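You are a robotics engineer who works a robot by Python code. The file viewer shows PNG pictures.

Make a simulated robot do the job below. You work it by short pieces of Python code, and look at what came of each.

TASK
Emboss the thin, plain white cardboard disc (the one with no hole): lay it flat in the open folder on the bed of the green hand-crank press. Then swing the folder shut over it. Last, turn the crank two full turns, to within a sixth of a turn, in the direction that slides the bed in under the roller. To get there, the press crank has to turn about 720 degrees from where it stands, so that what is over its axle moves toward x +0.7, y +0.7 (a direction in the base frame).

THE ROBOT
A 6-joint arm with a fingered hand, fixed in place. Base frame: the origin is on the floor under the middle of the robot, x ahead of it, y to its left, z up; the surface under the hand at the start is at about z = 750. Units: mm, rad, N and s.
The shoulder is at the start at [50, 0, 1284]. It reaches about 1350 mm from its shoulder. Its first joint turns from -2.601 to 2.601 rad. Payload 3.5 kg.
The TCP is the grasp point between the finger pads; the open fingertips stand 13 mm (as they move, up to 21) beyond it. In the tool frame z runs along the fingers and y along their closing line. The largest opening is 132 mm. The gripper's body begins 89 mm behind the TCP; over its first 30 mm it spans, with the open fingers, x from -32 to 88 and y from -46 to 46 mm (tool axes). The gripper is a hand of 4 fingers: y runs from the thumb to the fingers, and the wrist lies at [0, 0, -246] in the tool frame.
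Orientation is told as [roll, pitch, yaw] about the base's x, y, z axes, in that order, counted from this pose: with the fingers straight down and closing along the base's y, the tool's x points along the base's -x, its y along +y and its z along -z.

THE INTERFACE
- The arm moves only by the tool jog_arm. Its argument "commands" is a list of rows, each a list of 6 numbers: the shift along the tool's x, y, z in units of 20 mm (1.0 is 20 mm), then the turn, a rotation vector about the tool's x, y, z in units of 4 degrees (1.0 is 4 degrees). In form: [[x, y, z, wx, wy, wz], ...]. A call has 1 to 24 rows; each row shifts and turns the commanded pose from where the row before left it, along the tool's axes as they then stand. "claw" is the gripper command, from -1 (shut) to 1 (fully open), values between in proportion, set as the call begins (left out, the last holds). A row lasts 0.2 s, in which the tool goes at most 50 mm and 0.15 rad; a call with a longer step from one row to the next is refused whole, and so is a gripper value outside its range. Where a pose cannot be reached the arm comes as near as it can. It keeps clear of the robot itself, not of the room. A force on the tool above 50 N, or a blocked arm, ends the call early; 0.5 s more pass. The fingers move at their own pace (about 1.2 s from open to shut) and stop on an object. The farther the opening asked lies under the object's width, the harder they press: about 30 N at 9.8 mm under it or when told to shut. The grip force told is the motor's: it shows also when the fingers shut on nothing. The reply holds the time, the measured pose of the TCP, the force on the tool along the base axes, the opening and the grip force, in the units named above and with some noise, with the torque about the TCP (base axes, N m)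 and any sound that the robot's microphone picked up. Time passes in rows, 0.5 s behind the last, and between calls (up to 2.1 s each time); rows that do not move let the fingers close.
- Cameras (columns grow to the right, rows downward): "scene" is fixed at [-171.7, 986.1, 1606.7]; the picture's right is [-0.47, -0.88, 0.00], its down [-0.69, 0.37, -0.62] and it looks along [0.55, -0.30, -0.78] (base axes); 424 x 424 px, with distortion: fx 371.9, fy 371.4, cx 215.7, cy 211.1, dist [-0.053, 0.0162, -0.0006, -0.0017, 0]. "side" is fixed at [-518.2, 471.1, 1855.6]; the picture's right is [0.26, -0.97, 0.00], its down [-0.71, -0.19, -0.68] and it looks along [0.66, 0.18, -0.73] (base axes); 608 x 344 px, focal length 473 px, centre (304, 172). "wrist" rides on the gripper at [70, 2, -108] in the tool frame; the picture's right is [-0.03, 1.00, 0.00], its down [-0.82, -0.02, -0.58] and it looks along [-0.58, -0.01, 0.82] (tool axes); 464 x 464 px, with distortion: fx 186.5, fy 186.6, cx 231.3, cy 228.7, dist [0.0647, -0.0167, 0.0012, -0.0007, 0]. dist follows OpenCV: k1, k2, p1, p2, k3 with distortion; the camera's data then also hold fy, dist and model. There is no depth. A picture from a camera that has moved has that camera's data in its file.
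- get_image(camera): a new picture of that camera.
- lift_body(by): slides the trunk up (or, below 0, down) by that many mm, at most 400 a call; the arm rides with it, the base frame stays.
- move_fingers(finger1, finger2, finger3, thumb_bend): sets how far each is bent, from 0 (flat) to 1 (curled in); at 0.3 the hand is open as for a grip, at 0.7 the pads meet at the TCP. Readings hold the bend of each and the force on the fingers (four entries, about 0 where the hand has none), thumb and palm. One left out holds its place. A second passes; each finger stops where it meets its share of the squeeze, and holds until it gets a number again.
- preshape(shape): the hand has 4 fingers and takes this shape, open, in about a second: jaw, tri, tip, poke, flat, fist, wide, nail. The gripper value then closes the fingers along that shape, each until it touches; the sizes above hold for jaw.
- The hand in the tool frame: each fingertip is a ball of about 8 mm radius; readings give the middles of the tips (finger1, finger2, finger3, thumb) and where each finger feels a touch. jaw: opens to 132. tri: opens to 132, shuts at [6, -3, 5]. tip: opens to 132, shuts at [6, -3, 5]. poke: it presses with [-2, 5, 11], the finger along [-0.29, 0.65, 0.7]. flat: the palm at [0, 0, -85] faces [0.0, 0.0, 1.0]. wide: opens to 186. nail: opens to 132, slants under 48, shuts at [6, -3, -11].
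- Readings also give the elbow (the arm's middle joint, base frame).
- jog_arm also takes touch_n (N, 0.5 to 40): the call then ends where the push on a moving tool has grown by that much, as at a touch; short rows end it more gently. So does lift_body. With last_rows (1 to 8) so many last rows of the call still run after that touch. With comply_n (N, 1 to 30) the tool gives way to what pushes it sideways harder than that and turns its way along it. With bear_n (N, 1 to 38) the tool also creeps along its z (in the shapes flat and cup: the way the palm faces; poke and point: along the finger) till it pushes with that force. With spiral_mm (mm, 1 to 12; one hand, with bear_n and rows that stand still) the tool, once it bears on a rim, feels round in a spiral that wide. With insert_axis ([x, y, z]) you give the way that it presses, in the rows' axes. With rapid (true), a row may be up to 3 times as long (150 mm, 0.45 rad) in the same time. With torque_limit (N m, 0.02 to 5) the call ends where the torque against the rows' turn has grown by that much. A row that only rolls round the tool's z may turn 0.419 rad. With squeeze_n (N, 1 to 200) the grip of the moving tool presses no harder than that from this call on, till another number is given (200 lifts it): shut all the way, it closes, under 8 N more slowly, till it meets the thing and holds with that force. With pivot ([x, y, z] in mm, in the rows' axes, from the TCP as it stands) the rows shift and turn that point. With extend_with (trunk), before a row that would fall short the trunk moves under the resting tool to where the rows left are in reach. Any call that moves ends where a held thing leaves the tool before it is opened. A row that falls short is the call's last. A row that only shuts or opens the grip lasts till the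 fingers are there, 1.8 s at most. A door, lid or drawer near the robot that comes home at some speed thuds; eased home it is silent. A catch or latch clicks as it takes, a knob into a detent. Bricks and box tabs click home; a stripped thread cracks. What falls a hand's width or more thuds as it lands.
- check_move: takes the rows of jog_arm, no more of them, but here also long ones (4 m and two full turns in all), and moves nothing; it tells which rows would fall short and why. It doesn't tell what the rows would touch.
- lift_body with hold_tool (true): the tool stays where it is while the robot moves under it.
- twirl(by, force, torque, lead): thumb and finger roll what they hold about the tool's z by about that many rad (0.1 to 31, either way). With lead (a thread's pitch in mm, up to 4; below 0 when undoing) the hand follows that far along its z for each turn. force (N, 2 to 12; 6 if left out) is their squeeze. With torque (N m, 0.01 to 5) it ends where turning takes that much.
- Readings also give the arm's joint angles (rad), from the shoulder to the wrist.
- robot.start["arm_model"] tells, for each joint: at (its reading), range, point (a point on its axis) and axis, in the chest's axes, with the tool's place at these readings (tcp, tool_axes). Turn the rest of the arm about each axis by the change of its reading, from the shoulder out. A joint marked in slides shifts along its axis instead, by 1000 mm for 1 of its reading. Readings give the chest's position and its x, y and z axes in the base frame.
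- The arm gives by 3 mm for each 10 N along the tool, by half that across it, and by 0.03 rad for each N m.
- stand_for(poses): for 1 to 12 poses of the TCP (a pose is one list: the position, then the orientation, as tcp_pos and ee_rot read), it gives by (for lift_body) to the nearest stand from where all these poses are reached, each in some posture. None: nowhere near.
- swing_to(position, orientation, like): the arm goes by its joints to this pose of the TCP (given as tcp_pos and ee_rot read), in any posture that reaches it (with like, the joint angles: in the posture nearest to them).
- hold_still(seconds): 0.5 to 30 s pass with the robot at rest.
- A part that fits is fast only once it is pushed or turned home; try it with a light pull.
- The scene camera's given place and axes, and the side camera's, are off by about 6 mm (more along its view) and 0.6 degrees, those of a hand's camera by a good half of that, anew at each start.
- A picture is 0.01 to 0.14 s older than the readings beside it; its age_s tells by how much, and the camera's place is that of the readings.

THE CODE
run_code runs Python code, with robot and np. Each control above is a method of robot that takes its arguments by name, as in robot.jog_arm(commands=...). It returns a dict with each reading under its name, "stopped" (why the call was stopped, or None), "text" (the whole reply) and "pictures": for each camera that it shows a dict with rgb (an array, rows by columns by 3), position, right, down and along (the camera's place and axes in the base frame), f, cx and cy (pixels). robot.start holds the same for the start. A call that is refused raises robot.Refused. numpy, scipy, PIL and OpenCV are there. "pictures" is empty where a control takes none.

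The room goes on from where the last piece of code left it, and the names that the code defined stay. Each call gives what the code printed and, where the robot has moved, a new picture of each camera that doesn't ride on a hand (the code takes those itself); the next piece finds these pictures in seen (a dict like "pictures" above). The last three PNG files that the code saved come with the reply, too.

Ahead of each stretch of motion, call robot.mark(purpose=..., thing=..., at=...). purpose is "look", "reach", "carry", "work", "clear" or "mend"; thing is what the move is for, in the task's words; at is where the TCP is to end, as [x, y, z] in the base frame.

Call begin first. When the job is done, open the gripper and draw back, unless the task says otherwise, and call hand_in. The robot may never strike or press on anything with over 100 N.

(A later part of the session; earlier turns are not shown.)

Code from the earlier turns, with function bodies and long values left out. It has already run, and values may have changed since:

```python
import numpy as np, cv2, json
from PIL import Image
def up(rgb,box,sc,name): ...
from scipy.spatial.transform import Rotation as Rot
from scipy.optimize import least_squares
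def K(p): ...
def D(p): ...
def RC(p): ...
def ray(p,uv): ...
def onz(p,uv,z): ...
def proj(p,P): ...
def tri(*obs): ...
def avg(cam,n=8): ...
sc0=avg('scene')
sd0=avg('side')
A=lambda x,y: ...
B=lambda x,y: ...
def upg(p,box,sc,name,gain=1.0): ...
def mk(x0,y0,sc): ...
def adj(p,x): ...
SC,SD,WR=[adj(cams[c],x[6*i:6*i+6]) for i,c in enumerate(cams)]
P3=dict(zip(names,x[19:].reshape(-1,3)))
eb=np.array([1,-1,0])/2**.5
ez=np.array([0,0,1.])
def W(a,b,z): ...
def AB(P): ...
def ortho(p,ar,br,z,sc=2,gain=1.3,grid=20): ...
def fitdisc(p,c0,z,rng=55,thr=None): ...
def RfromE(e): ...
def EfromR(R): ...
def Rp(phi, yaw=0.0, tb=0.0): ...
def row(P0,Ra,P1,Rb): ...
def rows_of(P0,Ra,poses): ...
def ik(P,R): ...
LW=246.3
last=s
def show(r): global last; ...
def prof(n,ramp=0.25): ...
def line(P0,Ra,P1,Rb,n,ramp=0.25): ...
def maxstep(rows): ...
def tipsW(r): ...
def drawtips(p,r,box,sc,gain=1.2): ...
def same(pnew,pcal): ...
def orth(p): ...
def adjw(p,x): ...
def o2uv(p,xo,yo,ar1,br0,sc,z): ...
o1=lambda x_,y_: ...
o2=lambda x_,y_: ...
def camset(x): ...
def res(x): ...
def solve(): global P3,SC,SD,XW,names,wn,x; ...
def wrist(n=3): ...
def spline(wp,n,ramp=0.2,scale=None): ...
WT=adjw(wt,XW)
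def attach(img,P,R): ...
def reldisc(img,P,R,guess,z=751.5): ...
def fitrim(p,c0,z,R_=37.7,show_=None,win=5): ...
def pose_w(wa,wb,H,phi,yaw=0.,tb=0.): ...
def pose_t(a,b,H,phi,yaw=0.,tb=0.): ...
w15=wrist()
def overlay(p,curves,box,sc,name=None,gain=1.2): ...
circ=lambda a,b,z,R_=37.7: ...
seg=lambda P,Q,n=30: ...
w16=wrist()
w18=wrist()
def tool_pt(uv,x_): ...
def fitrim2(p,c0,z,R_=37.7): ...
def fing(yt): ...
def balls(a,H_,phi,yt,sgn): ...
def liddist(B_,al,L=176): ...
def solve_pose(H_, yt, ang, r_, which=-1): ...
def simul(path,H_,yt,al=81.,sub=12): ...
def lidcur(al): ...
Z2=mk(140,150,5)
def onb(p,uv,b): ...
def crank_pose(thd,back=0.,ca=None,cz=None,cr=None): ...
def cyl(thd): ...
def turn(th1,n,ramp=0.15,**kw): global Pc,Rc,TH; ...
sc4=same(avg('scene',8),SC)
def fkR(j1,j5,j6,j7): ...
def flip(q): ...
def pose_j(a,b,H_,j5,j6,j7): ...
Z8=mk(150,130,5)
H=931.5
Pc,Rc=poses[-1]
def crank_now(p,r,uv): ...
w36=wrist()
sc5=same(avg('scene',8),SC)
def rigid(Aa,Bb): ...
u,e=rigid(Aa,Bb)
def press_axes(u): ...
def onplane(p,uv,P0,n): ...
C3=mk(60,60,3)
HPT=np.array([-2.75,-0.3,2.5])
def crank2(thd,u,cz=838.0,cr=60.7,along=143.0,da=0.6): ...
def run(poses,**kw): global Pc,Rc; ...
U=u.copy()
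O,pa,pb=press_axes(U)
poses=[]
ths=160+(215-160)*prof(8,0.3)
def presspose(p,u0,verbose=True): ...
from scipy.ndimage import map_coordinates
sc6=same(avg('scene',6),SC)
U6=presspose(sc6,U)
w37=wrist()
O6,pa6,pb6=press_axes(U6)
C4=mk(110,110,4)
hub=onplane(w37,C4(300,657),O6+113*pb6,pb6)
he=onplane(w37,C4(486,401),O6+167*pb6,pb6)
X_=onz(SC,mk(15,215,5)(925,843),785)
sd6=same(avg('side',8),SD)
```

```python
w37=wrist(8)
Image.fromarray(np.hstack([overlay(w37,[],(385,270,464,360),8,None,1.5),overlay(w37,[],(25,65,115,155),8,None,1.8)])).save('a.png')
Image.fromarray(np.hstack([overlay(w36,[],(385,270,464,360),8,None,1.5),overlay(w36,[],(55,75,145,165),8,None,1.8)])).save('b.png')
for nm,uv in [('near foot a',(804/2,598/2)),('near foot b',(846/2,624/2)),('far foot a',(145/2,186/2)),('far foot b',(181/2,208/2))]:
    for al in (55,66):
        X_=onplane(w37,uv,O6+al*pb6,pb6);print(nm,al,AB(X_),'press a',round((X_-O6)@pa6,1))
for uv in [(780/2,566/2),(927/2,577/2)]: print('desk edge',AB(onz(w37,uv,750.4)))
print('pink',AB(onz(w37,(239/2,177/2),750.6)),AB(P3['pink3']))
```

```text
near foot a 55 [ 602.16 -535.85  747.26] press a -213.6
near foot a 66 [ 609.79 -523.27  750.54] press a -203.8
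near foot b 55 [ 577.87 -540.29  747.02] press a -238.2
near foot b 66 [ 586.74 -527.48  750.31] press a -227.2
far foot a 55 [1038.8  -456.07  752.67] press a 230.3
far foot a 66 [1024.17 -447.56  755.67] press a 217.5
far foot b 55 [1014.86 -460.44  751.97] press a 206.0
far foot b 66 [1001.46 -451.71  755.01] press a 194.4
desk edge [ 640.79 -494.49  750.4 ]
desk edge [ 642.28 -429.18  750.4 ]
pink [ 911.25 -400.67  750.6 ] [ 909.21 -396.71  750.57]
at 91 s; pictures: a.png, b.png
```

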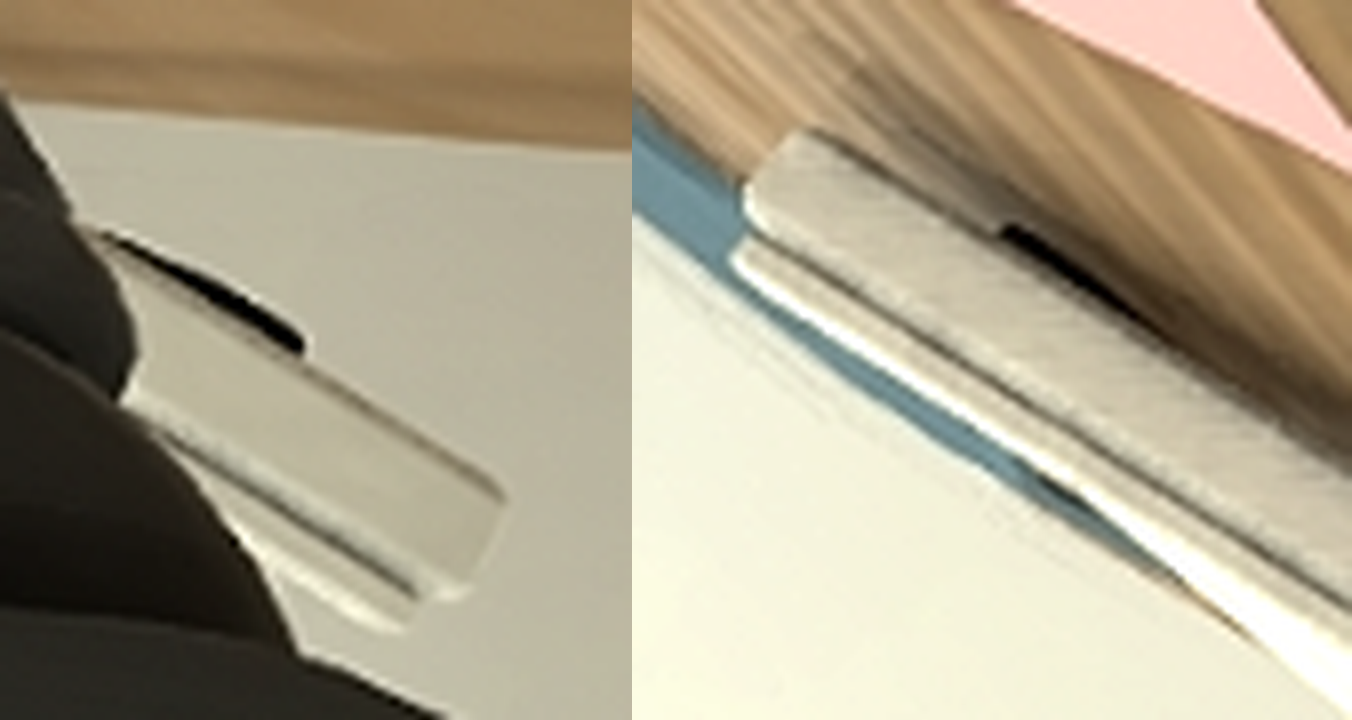

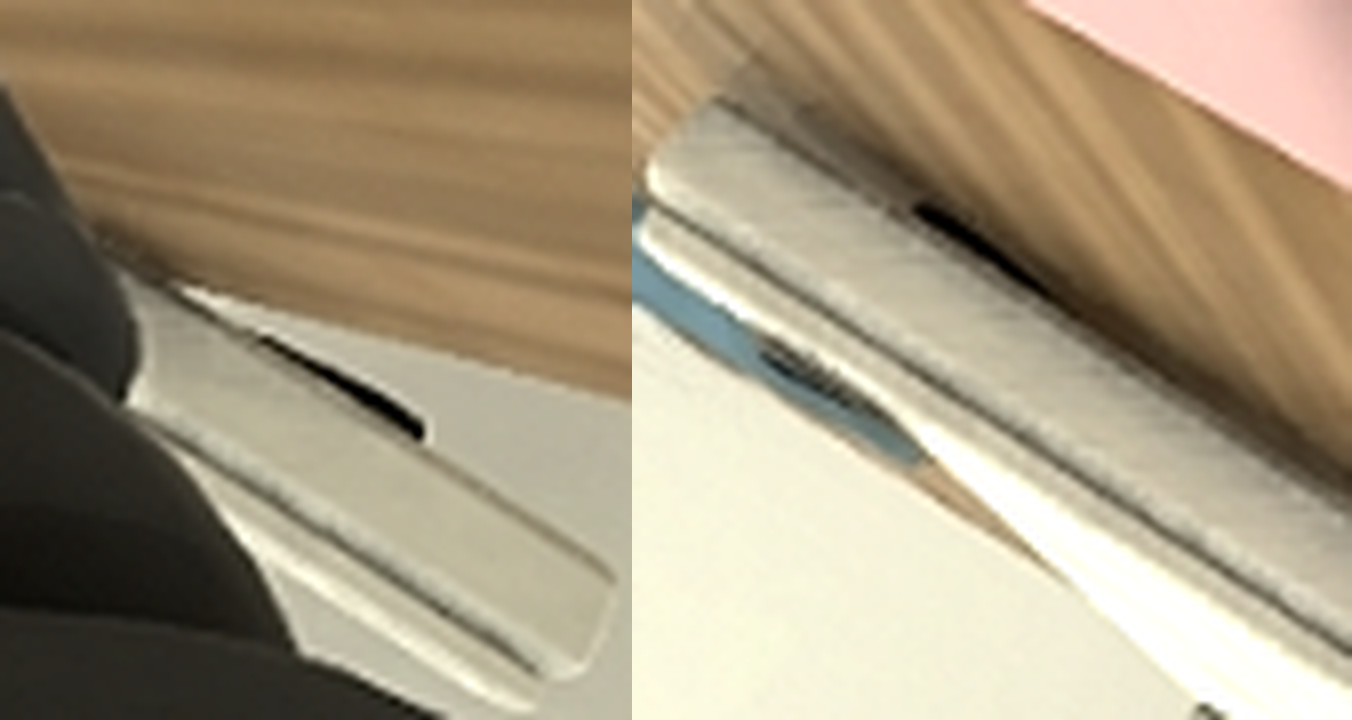

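```python
def handle_in_tool(uv,Rn,pb_,dist=None):
    ax=Rn.T@pb_;o,d=ray(WT,uv);T0=np.array([0,0,5.])
    out=[]
    for e in (21,25):
        X_=o+d*((T0+e*ax-o)@ax)/(d@ax);out.append(X_-e*ax)
    return np.mean(out,0),ax
for nm,uv,R_,pb_ in [('0',Z8(424,361),crank_pose(0)[1],eb),('30',Z8(412,389),crank_pose(30)[1],eb),('155',C3(530,453),RfromE([-0.759,-0.628,2.861]),pb),('190',C4(486,401),RfromE(last['ee_rot']),pb6)]:
    h,ax=handle_in_tool(uv,R_,pb_);print(nm,h,ax)
Pn=np.array(last['tcp_pos']);Rn=RfromE(last['ee_rot']);print(AB(Pn+Rn@h),'cmd',AB(Pc+Rc@h),np.degrees(Rot.from_matrix(Rc.T@Rn).as_rotvec()))
p_=attach(w37,Pn,Rn)
print(AB(w37['position']),AB(p_['position']))
for q in (p_,w37):
    print('hub',AB(onplane(q,C4(300,657),O6+113*pb6,pb6)),'pink',AB(onz(q,(239/2,177/2),750.6)),'far',AB(onplane(q,(145/2,186/2),O6+64*pb6,pb6)),'near',AB(onplane(q,(846/2,624/2),O6+64*pb6,pb6)))
print(tri((w37,C4(401,845)),(sc6,mk(15,215,5)(831,345)))[0].round(1))
```

```text
0 [0.33 0.94 5.33] [ 0.71 -0.   -0.71]
30 [-2.04 -0.51  2.96] [ 0.71 -0.   -0.71]
155 [-2.54 -0.11  2.74] [ 0.66  0.09 -0.75]
190 [-2.36 -2.18  2.7 ] [ 0.67  0.05 -0.74]
[ 785.53 -413.02  787.25] cmd [ 783.94 -411.51  789.  ] [-0.13 -0.42  0.71]
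[ 751.9  -289.09  811.59] [ 752.31 -287.85  809.68]
hub [ 798.37 -441.04  842.13] pink [ 905.97 -395.16  750.6 ] far [1029.17 -448.68  752.42] near [ 584.59 -529.91  746.54]
hub [ 797.63 -441.17  844.32] pink [ 911.25 -400.67  750.6 ] far [1026.83 -449.11  755.13] near [ 585.13 -529.81  749.71]
[205.3 870.  869.6]
at 91 s; pictures: none, as the robot has not moved
```

```python
HPT=np.array([-2.3,-1.0,2.8])
def hand_at(hp,yawdeg,tilt=0.):
    RR=lambda ph:Rp(ph,-yawdeg,tilt)@Rot.from_rotvec([0,-np.radians(45),0]).as_matrix()
    R=RR(least_squares(lambda ph:(hp-RR(ph[0])@(HPT+[0,0,LW]))[2]-H,[40.],bounds=(-20,88)).x[0]);return hp-R@HPT,R
def circ_pt(thd,u,cz=840.3,cr=59.7,along=143.0,da=0.):
    O,pa,pb=press_axes(u);t=np.radians(thd)
    return O+pa*(da+cr*np.sin(t))+pb*along+ez*(cz+cr*np.cos(t))
OFF=W(-1.0,1.5,0)   # commanded minus measured, seen under load
UU=U6.copy();UU[0]-=3
print(AB(Pc+Rc@HPT),AB(circ_pt(187,UU)+OFF))
hp0=Pc+Rc@HPT;hp1=circ_pt(188,UU)+OFF
poses=[hand_at(hp0*0.5+hp1*0.5,6.5),hand_at(hp1,6.5)]+[hand_at(circ_pt(188+82*k,UU)+OFF,6.5) for k in prof(12,0.2)]
print([AB(P+R@HPT).round(1).tolist() for P,R in poses])
robot.mark(purpose='work',thing='press crank',at=[float(v) for v in poses[-1][0]])
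r=run(poses,squeeze_n=11)
sc7=same(avg('scene',6),SC);U7=presspose(sc7,U6)
w38=wrist();overlay(w38,[],(0,0,464,464),2,'a.png',1.4);overlay(sc7,[],(15,215,275,420),5,'b.png',1.4);
```

```text
[ 783.04 -411.64  788.24] [ 785.26 -410.71  781.04]
[[783.6, -411.3, 784.7], [784.2, -410.9, 781.2], [782.5, -411.2, 781.5], [777.1, -412.2, 782.7], [768.9, -413.7, 785.6], [761.3, -415.1, 789.7], [754.3, -416.4, 794.9], [748.1, -417.5, 801.1], [742.9, -418.4, 808.2], [738.8, -419.2, 816.0], [735.8, -419.7, 824.3], [734.1, -420.0, 833.0], [733.7, -420.1, 838.5], [733.7, -420.1, 840.3]]
(np.float64(8.813190471420674), np.float64(0.06186705449132457)) every row is in reach
stop None | t 95.1 abz [ 732.14 -417.76  841.9 ] phi 29.1 x_ab [ 0.52  0.76 -0.38] H 933.5 F(abz) [-2.12 -2.26  0.2 ] op 8.7 10.5 chest 931.4 J [-1.293, 0.0, 0.063, 0.065, -2.578, 0.456, -0.194]
cmd [ 732.46 -416.64  839.64] torque [ 0.32 -0.11  0.35] [12.0, 21.0, 0.1, 0.0, 12.0, 0.1] [[18.1, 12.6, 4.9], [-18.0, 4.1, 0.5], [-18.2, -7.1, 3.1], [19.7, -8.8, 4.3]]
press shift -38.4 -3.0 turn 10.42
at 95 s; pictures: scene, side, a.png, b.png
```

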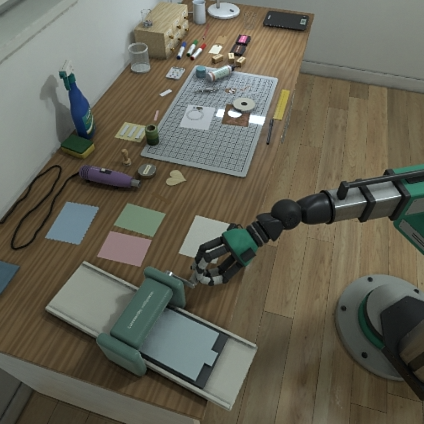

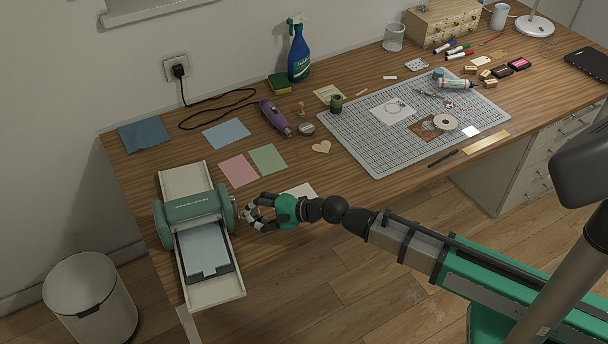

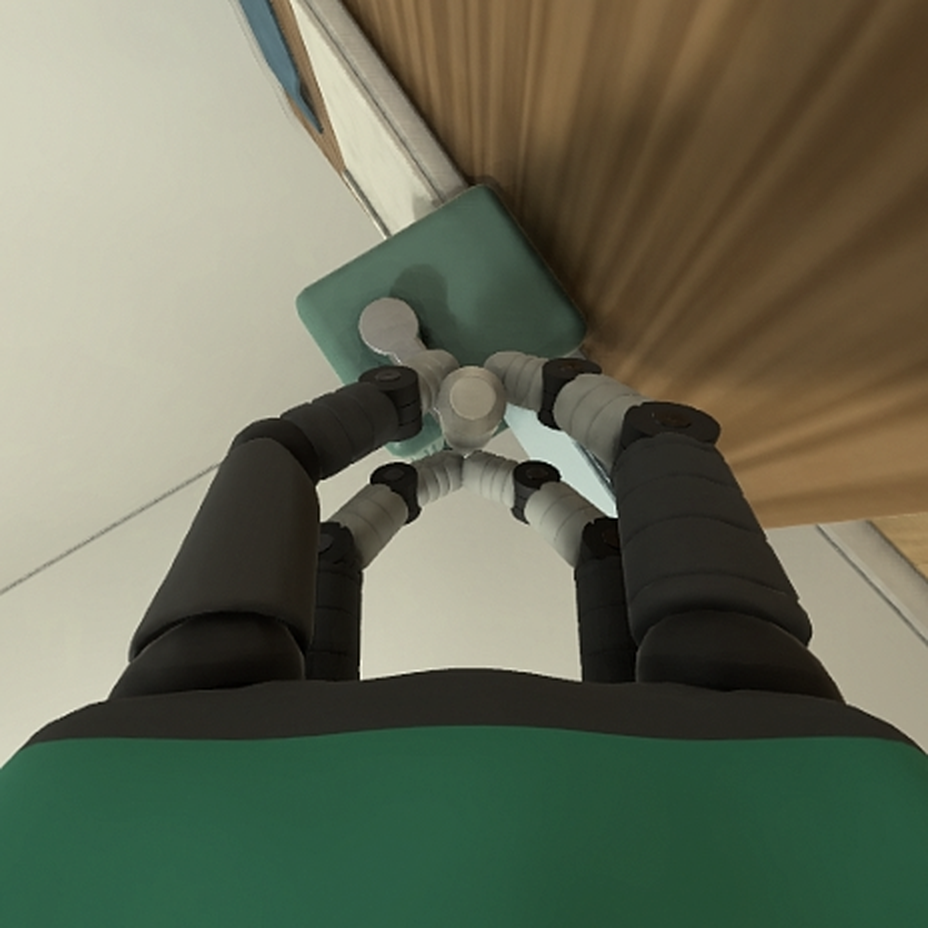

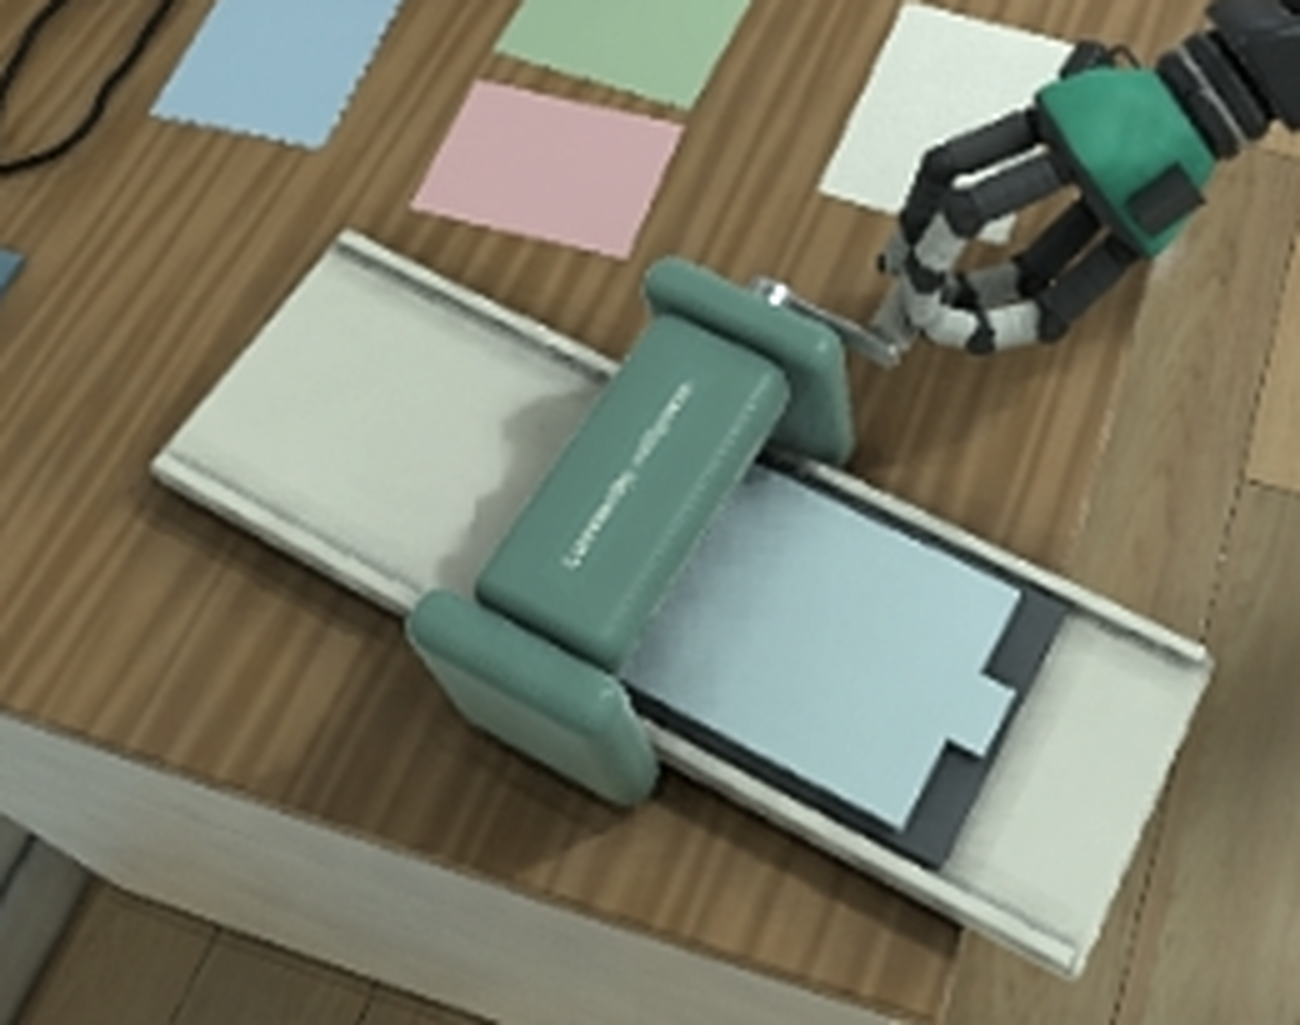

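```python
O7,pa7,pb7=press_axes(U7);Pn=np.array(last['tcp_pos']);Rn=RfromE(last['ee_rot'])
h,ax=handle_in_tool((472/2-.25,396/2-.25),Rn,pb7);print('handle in tool',h,AB(Pn+Rn@h),'along',(Pn+Rn@h-O7)@pb7)
hub=onplane(w38,(388/2-.25,325/2-.25),O7+113*pb7,pb7);print('hub',AB(hub),AB(O7+113*pb7))
print('hub tri',AB(tri((w38,(388/2-.25,325/2-.25)),(sc7,mk(15,215,5)(772,287)))[0]))
hp0=Pc+Rc@HPT;hp1=hp0+W(33,7,1.5)
poses=[hand_at(hp0+(hp1-hp0)*k,6.5-2.5*k) for k in prof(6,0.2)]
robot.mark(purpose='mend',thing='press',at=[float(v) for v in W(798,-403,841)])
r=run(poses,squeeze_n=15,touch_n=16)
sc8=same(avg('scene',6),SC);U8=presspose(sc8,U7*0.5)
w39=wrist();overlay(w39,[],(0,0,464,464),2,'a.png',1.4);overlay(sc8,[],(15,215,275,420),5,'b.png',1.4);
```

```text
handle in tool [3.31 0.92 7.94] [ 738.7  -420.38  836.91] along 144.415974519527
hub [ 801.08 -440.85  839.06] [ 801.17 -440.83    0.  ]
hub tri [ 800.85 -437.46  840.29]
(np.float64(7.020913307020054), np.float64(0.00926483834043195)) every row is in reach
stop stopped in row 6: the force on the tool changed by as much as was asked; the commanded pose now lies on the row's line, as far along as the tool got | t 97.3 abz [ 757.03 -411.25  843.4 ] phi 29.3 x_ab [ 0.56  0.74 -0.38] H 932.7 F(abz) [1.77 2.62 0.  ] op 9.1 15.5 chest 931.5 J [-1.248, 0.0, 0.073, 0.075, -2.424, 0.501, -0.367]
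cmd [ 765.62 -409.59  841.13] torque [ 0.29 -0.02  0.36] [13.6, 18.4, 0.1, 0.1, 13.8, 0.0] [[18.3, 11.6, 4.3], [-18.0, 4.1, 0.5], [-18.3, -7.0, 1.8], [19.7, -8.8, 4.3]]
press shift -21.2 0.1 turn 7.26
at 97 s; pictures: scene, side, a.png, b.png
```

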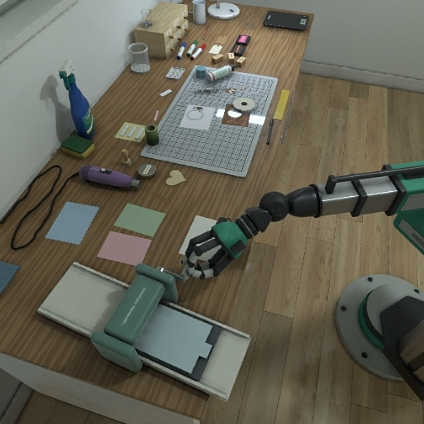

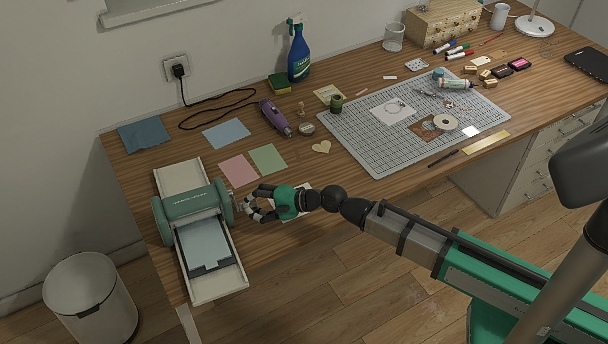

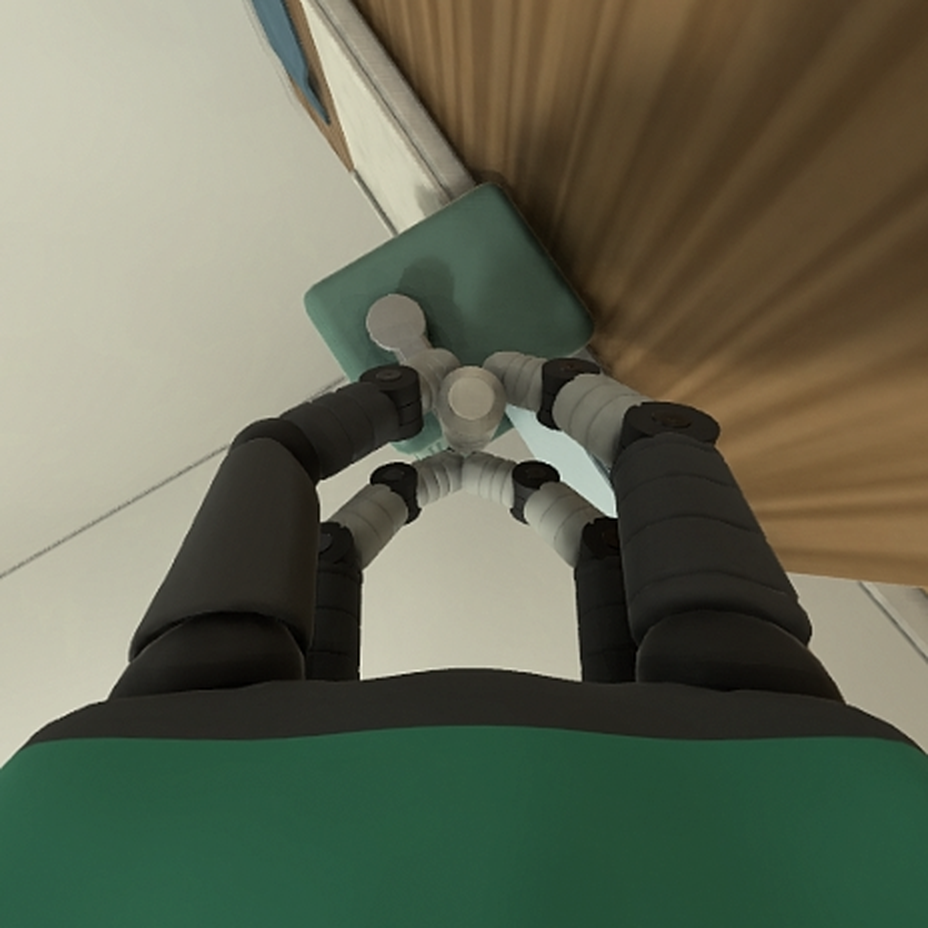

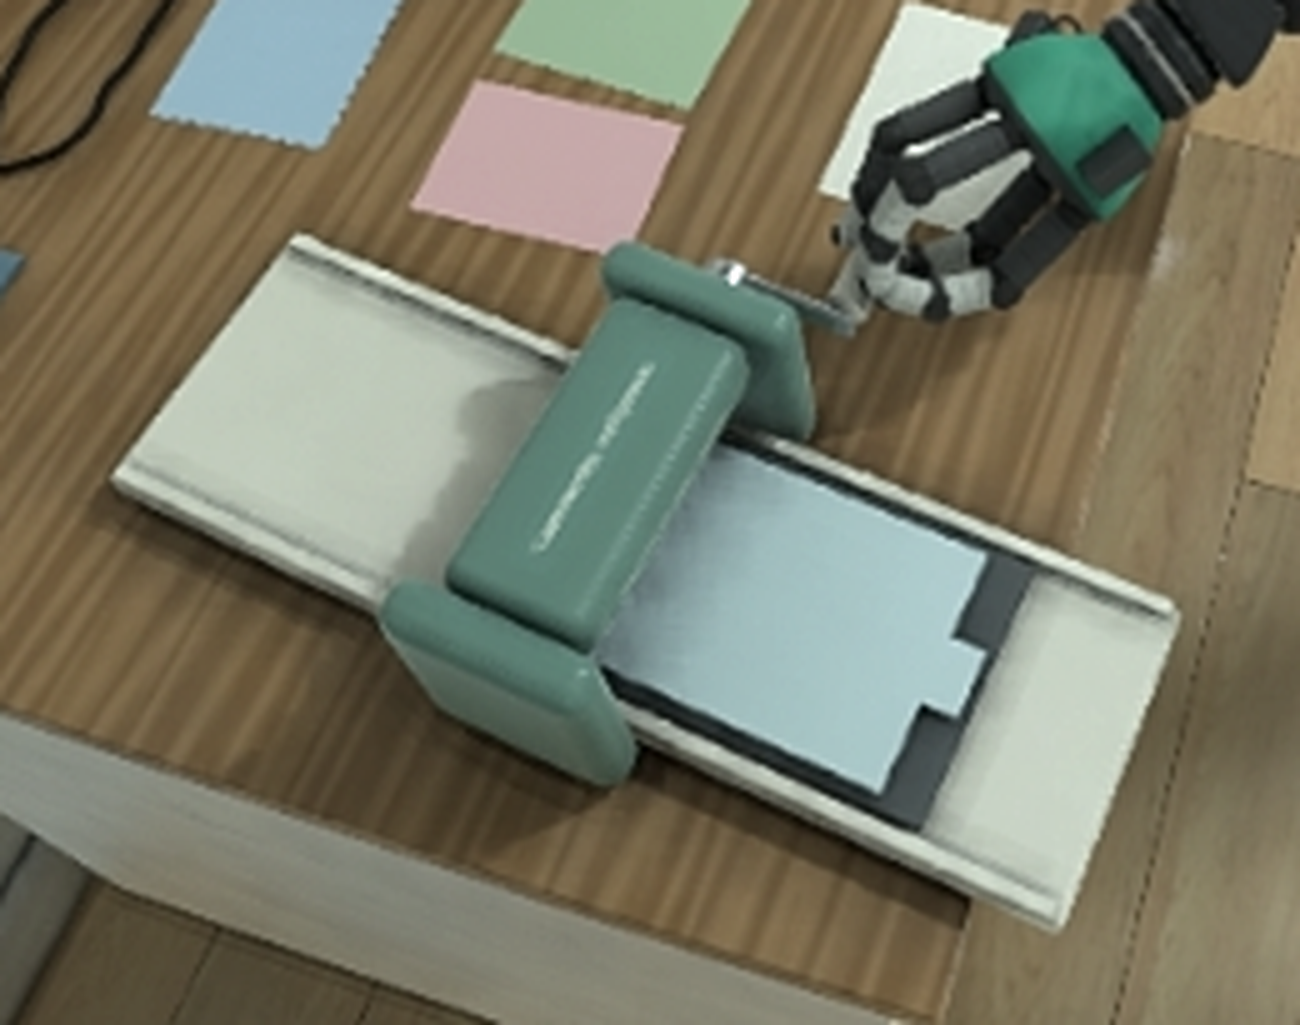

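```python
Pn=np.array(last['tcp_pos']);Rn=RfromE(last['ee_rot']);O8,pa8,pb8=press_axes(U8)
h,ax=handle_in_tool((472/2-.25,396/2-.25),Rn,pb8);print('handle',h,AB(Pn+Rn@h),'along',(Pn+Rn@h-O8)@pb8)
hub=onplane(w39,(396/2-.25,321/2-.25),O8+113*pb8,pb8);print('hub',AB(hub),AB(O8+113*pb8))
# commanded pose after the stop: on the row's line
k=(757.4-732.46)/33.16;Pc,Rc=hand_at(hp0+(hp1-hp0)*k,6.5-2.5*k);print(AB(Pc),np.degrees(Rot.from_matrix(Rc.T@Rn).as_rotvec()))
HPT=np.array([3.2,0.7,7.9])
hc=Pn+Rn@HPT;th_now=np.degrees(np.arctan2((hc-O8)@pa8,hc[2]-839.7))%360;print('theta',th_now,'r',np.hypot((hc-O8)@pa8,hc[2]-839.7),'cmd-meas',AB(Pc+Rc@HPT-hc))
def bedtravel(p,u_):
    # the tab's tip along the bed's middle line
    O_,pa_,pb_=press_axes(u_);aa=np.arange(-245,-60,0.25);v=0
    for bb in (-8,-4,0,4,8):
        uv=proj(SC,O_+np.outer(aa,pa_)+bb*pb_+785*ez);v=v+map_coordinates(p['rgb'][...,2].astype(float),[uv[:,1],uv[:,0]],order=1)
    best=[]
    for b2 in (-38,38):
        v=0
        for bb in (-6,0,6):
            uv=proj(SC,O_+np.outer(aa,pa_)+(b2+bb)*pb_+785*ez);v=v+map_coordinates(p['rgb'][...,2].astype(float),[uv[:,1],uv[:,0]],order=1)
        best.append(aa[np.gradient(v)[60:].argmax()+60])
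    return np.array(best)
b0=bedtravel(sc4,[0,0,0]);print(b0,bedtravel(sc5,presspose(sc5,U))-b0,bedtravel(sc7,U7)-b0,bedtravel(sc8,U8)-b0)
```

```text
handle [3.19 1.15 7.86] [ 763.28 -414.23  838.37] along 143.08623029461262
hub [ 823.26 -436.92  838.22] [ 824.51 -436.76    0.  ]
[ 757.4  -411.34  840.76] [-0.16 -1.29 -0.07]
theta 269.04335505793745 r 57.63101740997032 cmd-meas [ 0.43  0.1  -2.67]
press shift -25.6 -4.2 turn 6.85
[-203. -203.] [24.75 25.25] [42.75 43.25] [44.25 44.  ]
at 97 s; pictures: none, as the robot has not moved
```

```python
Y8=np.degrees(U8[2]);y0=6.5-2.5*k
ths=269+(400-269)*prof(14,0.2)
poses=[hand_at(circ_pt(t,U8,cz=836.5,cr=59.5,da=1.0),y0+(Y8-y0)*min(1,(i+1)/5)) for i,t in enumerate(ths)]
print(AB(Pc+Rc@HPT),AB(poses[0][0]+poses[0][1]@HPT))
robot.mark(purpose='work',thing='press crank',at=[float(v) for v in poses[-1][0]])
r=run(poses,squeeze_n=12)
sc9=same(avg('scene',6),SC);U9=presspose(sc9,U8);print('bed',bedtravel(sc9,U9)-b0)
w40=wrist();overlay(w40,[],(100,100,380,340),3,'a.png',1.4);overlay(sc9,[],(15,215,275,420),5,'b.png',1.4);
```

```text
[ 763.98 -414.14  836.07] [ 762.7  -414.39  837.63]
(np.float64(12.11748701593504), np.float64(0.06691429050773808)) every row is in reach
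stop None | t 100.5 abz [ 852.7  -400.29  887.  ] phi 13.7 x_ab [ 0.59  0.79 -0.19] H 932.8 F(abz) [ 4.31 -0.21  8.9 ] op 2.6 11.6 chest 932.2 J [-1.208, 0.0, 0.105, 0.106, -2.213, 0.316, -0.754]
  >> heard: thud
cmd [ 851.91 -399.67  884.86] torque [ 0.12 -0.05  0.23] [0.0, 26.6, 0.1, 0.0, 13.3, 0.1] [[18.3, 4.3, 3.0], [-17.6, -11.6, -7.6], [-18.3, -17.2, 6.4], [18.5, -4.2, 3.9]]
press shift -21.3 -0.1 turn 7.33
bed [64.25 65.25]
at 102 s; pictures: scene, side, a.png, b.png
```

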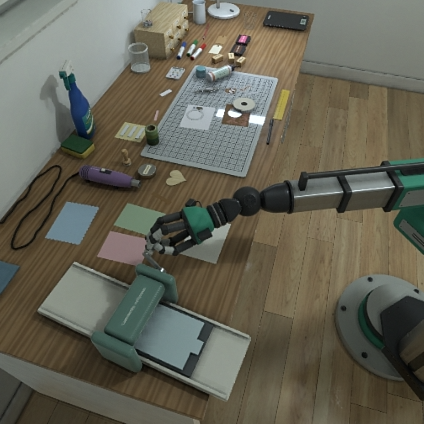

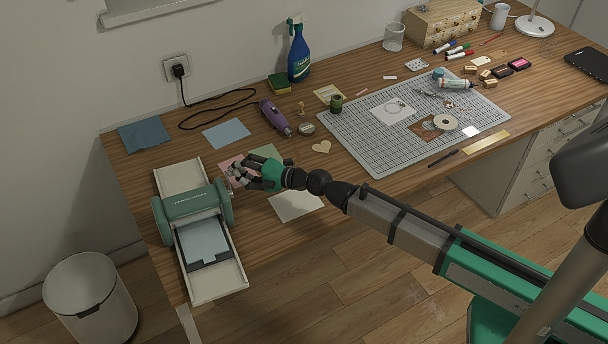

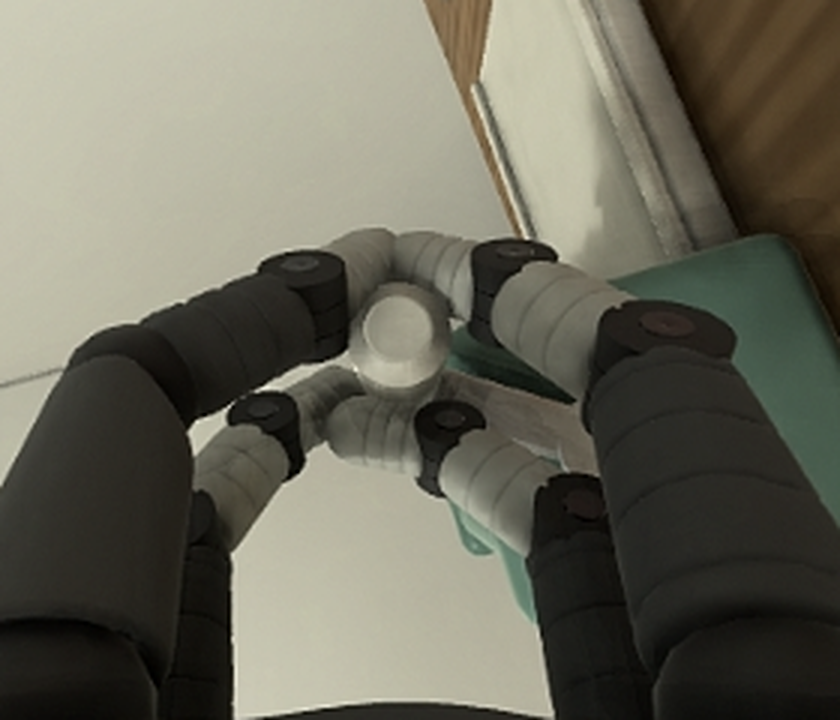

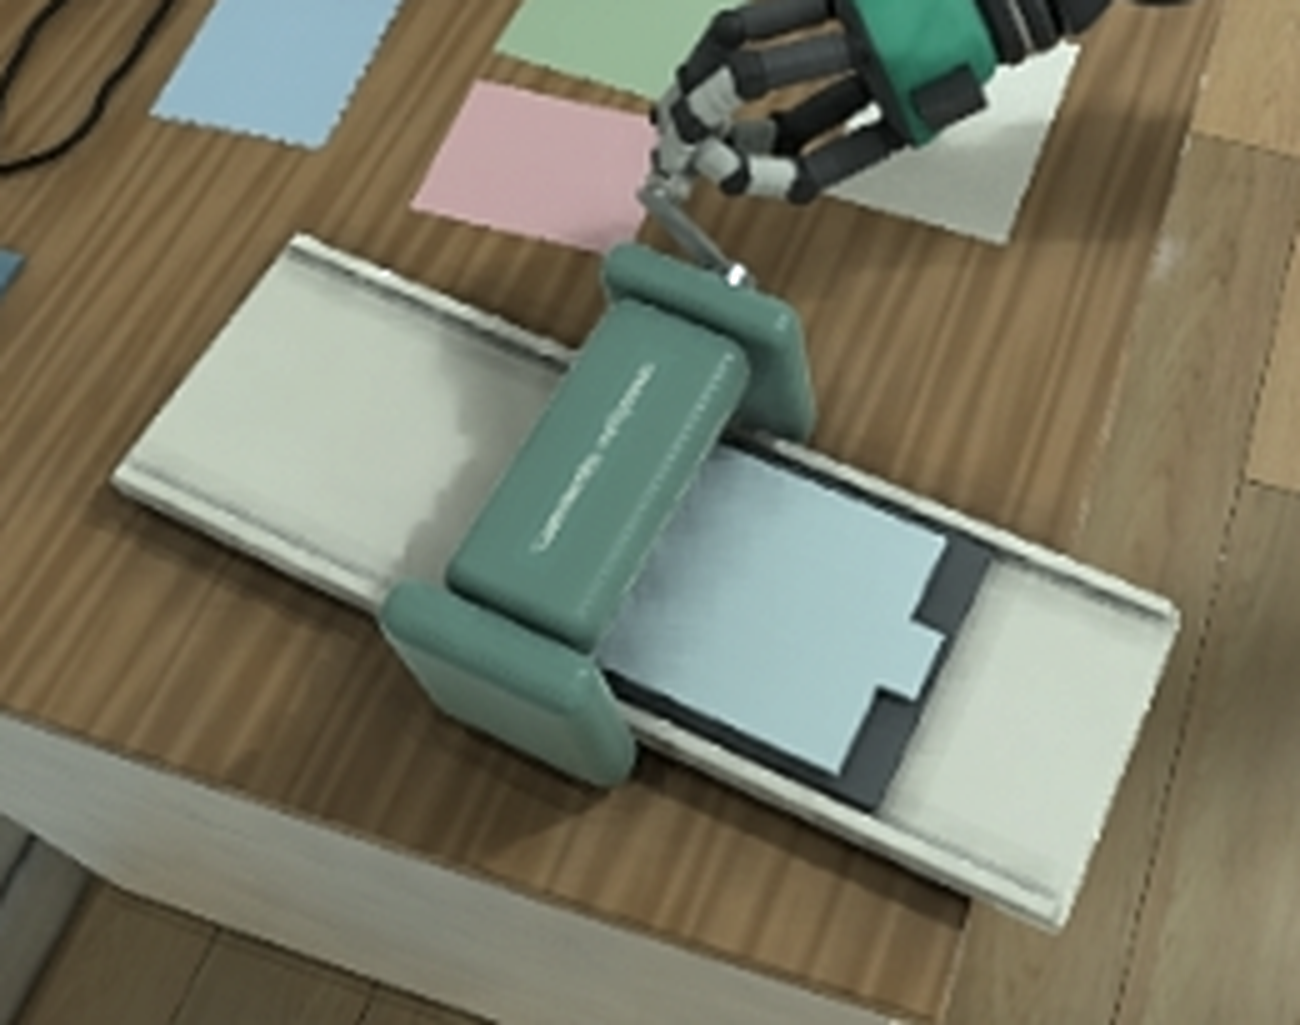

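```python
print(last['text'])
sd9=same(avg('side',8),SD)
def dif(p,q):
    a=cv2.GaussianBlur(p['rgb'].astype(np.float32),(0,0),0.8);b=cv2.GaussianBlur(q['rgb'].astype(np.float32),(0,0),0.8)
    b*=np.median(a.reshape(-1,3),0)/np.median(b.reshape(-1,3),0);return np.clip(np.abs(a-b)*4,0,255).astype(np.uint8)
Image.fromarray(np.hstack([sc9['rgb'],dif(sc9,sc0)])).resize((1696,848),Image.BICUBIC).save('a.png')
Image.fromarray(np.vstack([sd9['rgb'],dif(sd9,sd0)])).resize((1216,1376),Image.BICUBIC).save('b.png')
Image.fromarray(np.hstack([overlay(sd6,[],(140,150,270,320),6,None,1.5),overlay(sd9,[],(140,150,270,320),6,None,1.5)])).save('c.png')
```

```text
clock: 100.5
tcp_pos: [319.9, 886.0, 887.0]
ee_rot: [-1.38, -0.196, 2.998]
force: [2.9, 3.2, 8.9]
wrist_torque: [0.05, 0.12, 0.23]
opening: 2.6
gripper_force: 11.6
shape: jaw
bend: [0.72, 0.8, 0.64, 0.71]
finger forces: [0.0, 26.6, 0.1, 0.0, 13.3, 0.1]
fingertips: [[18.3, 4.3, 3.0], [-17.6, -11.6, -7.6], [-18.3, -17.2, 6.4], [18.5, -4.2, 3.9]]
touch: [-, [-16.3, -10.7, -0.9], -, [17.5, -5.2, -5.3]]
joint angles: [-1.208, 0.0, 0.105, 0.106, -2.213, 0.316, -0.754]
elbow: [259.3, 553.7, 936.6]
joints allow a turn about the tool's z of: [3.665, -2.269]
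trunk travel left (down, up): [-598.0, 372.0]
chest position: [-0.2, -0.8, 932.2]
chest axes: [[1.0, 0.0, 0.0002], [0.0, 1.0, 0.0006], [-0.0002, -0.0006, 1.0]]
heard: thud
at 104 s; pictures: a.png, b.png, c.png
```

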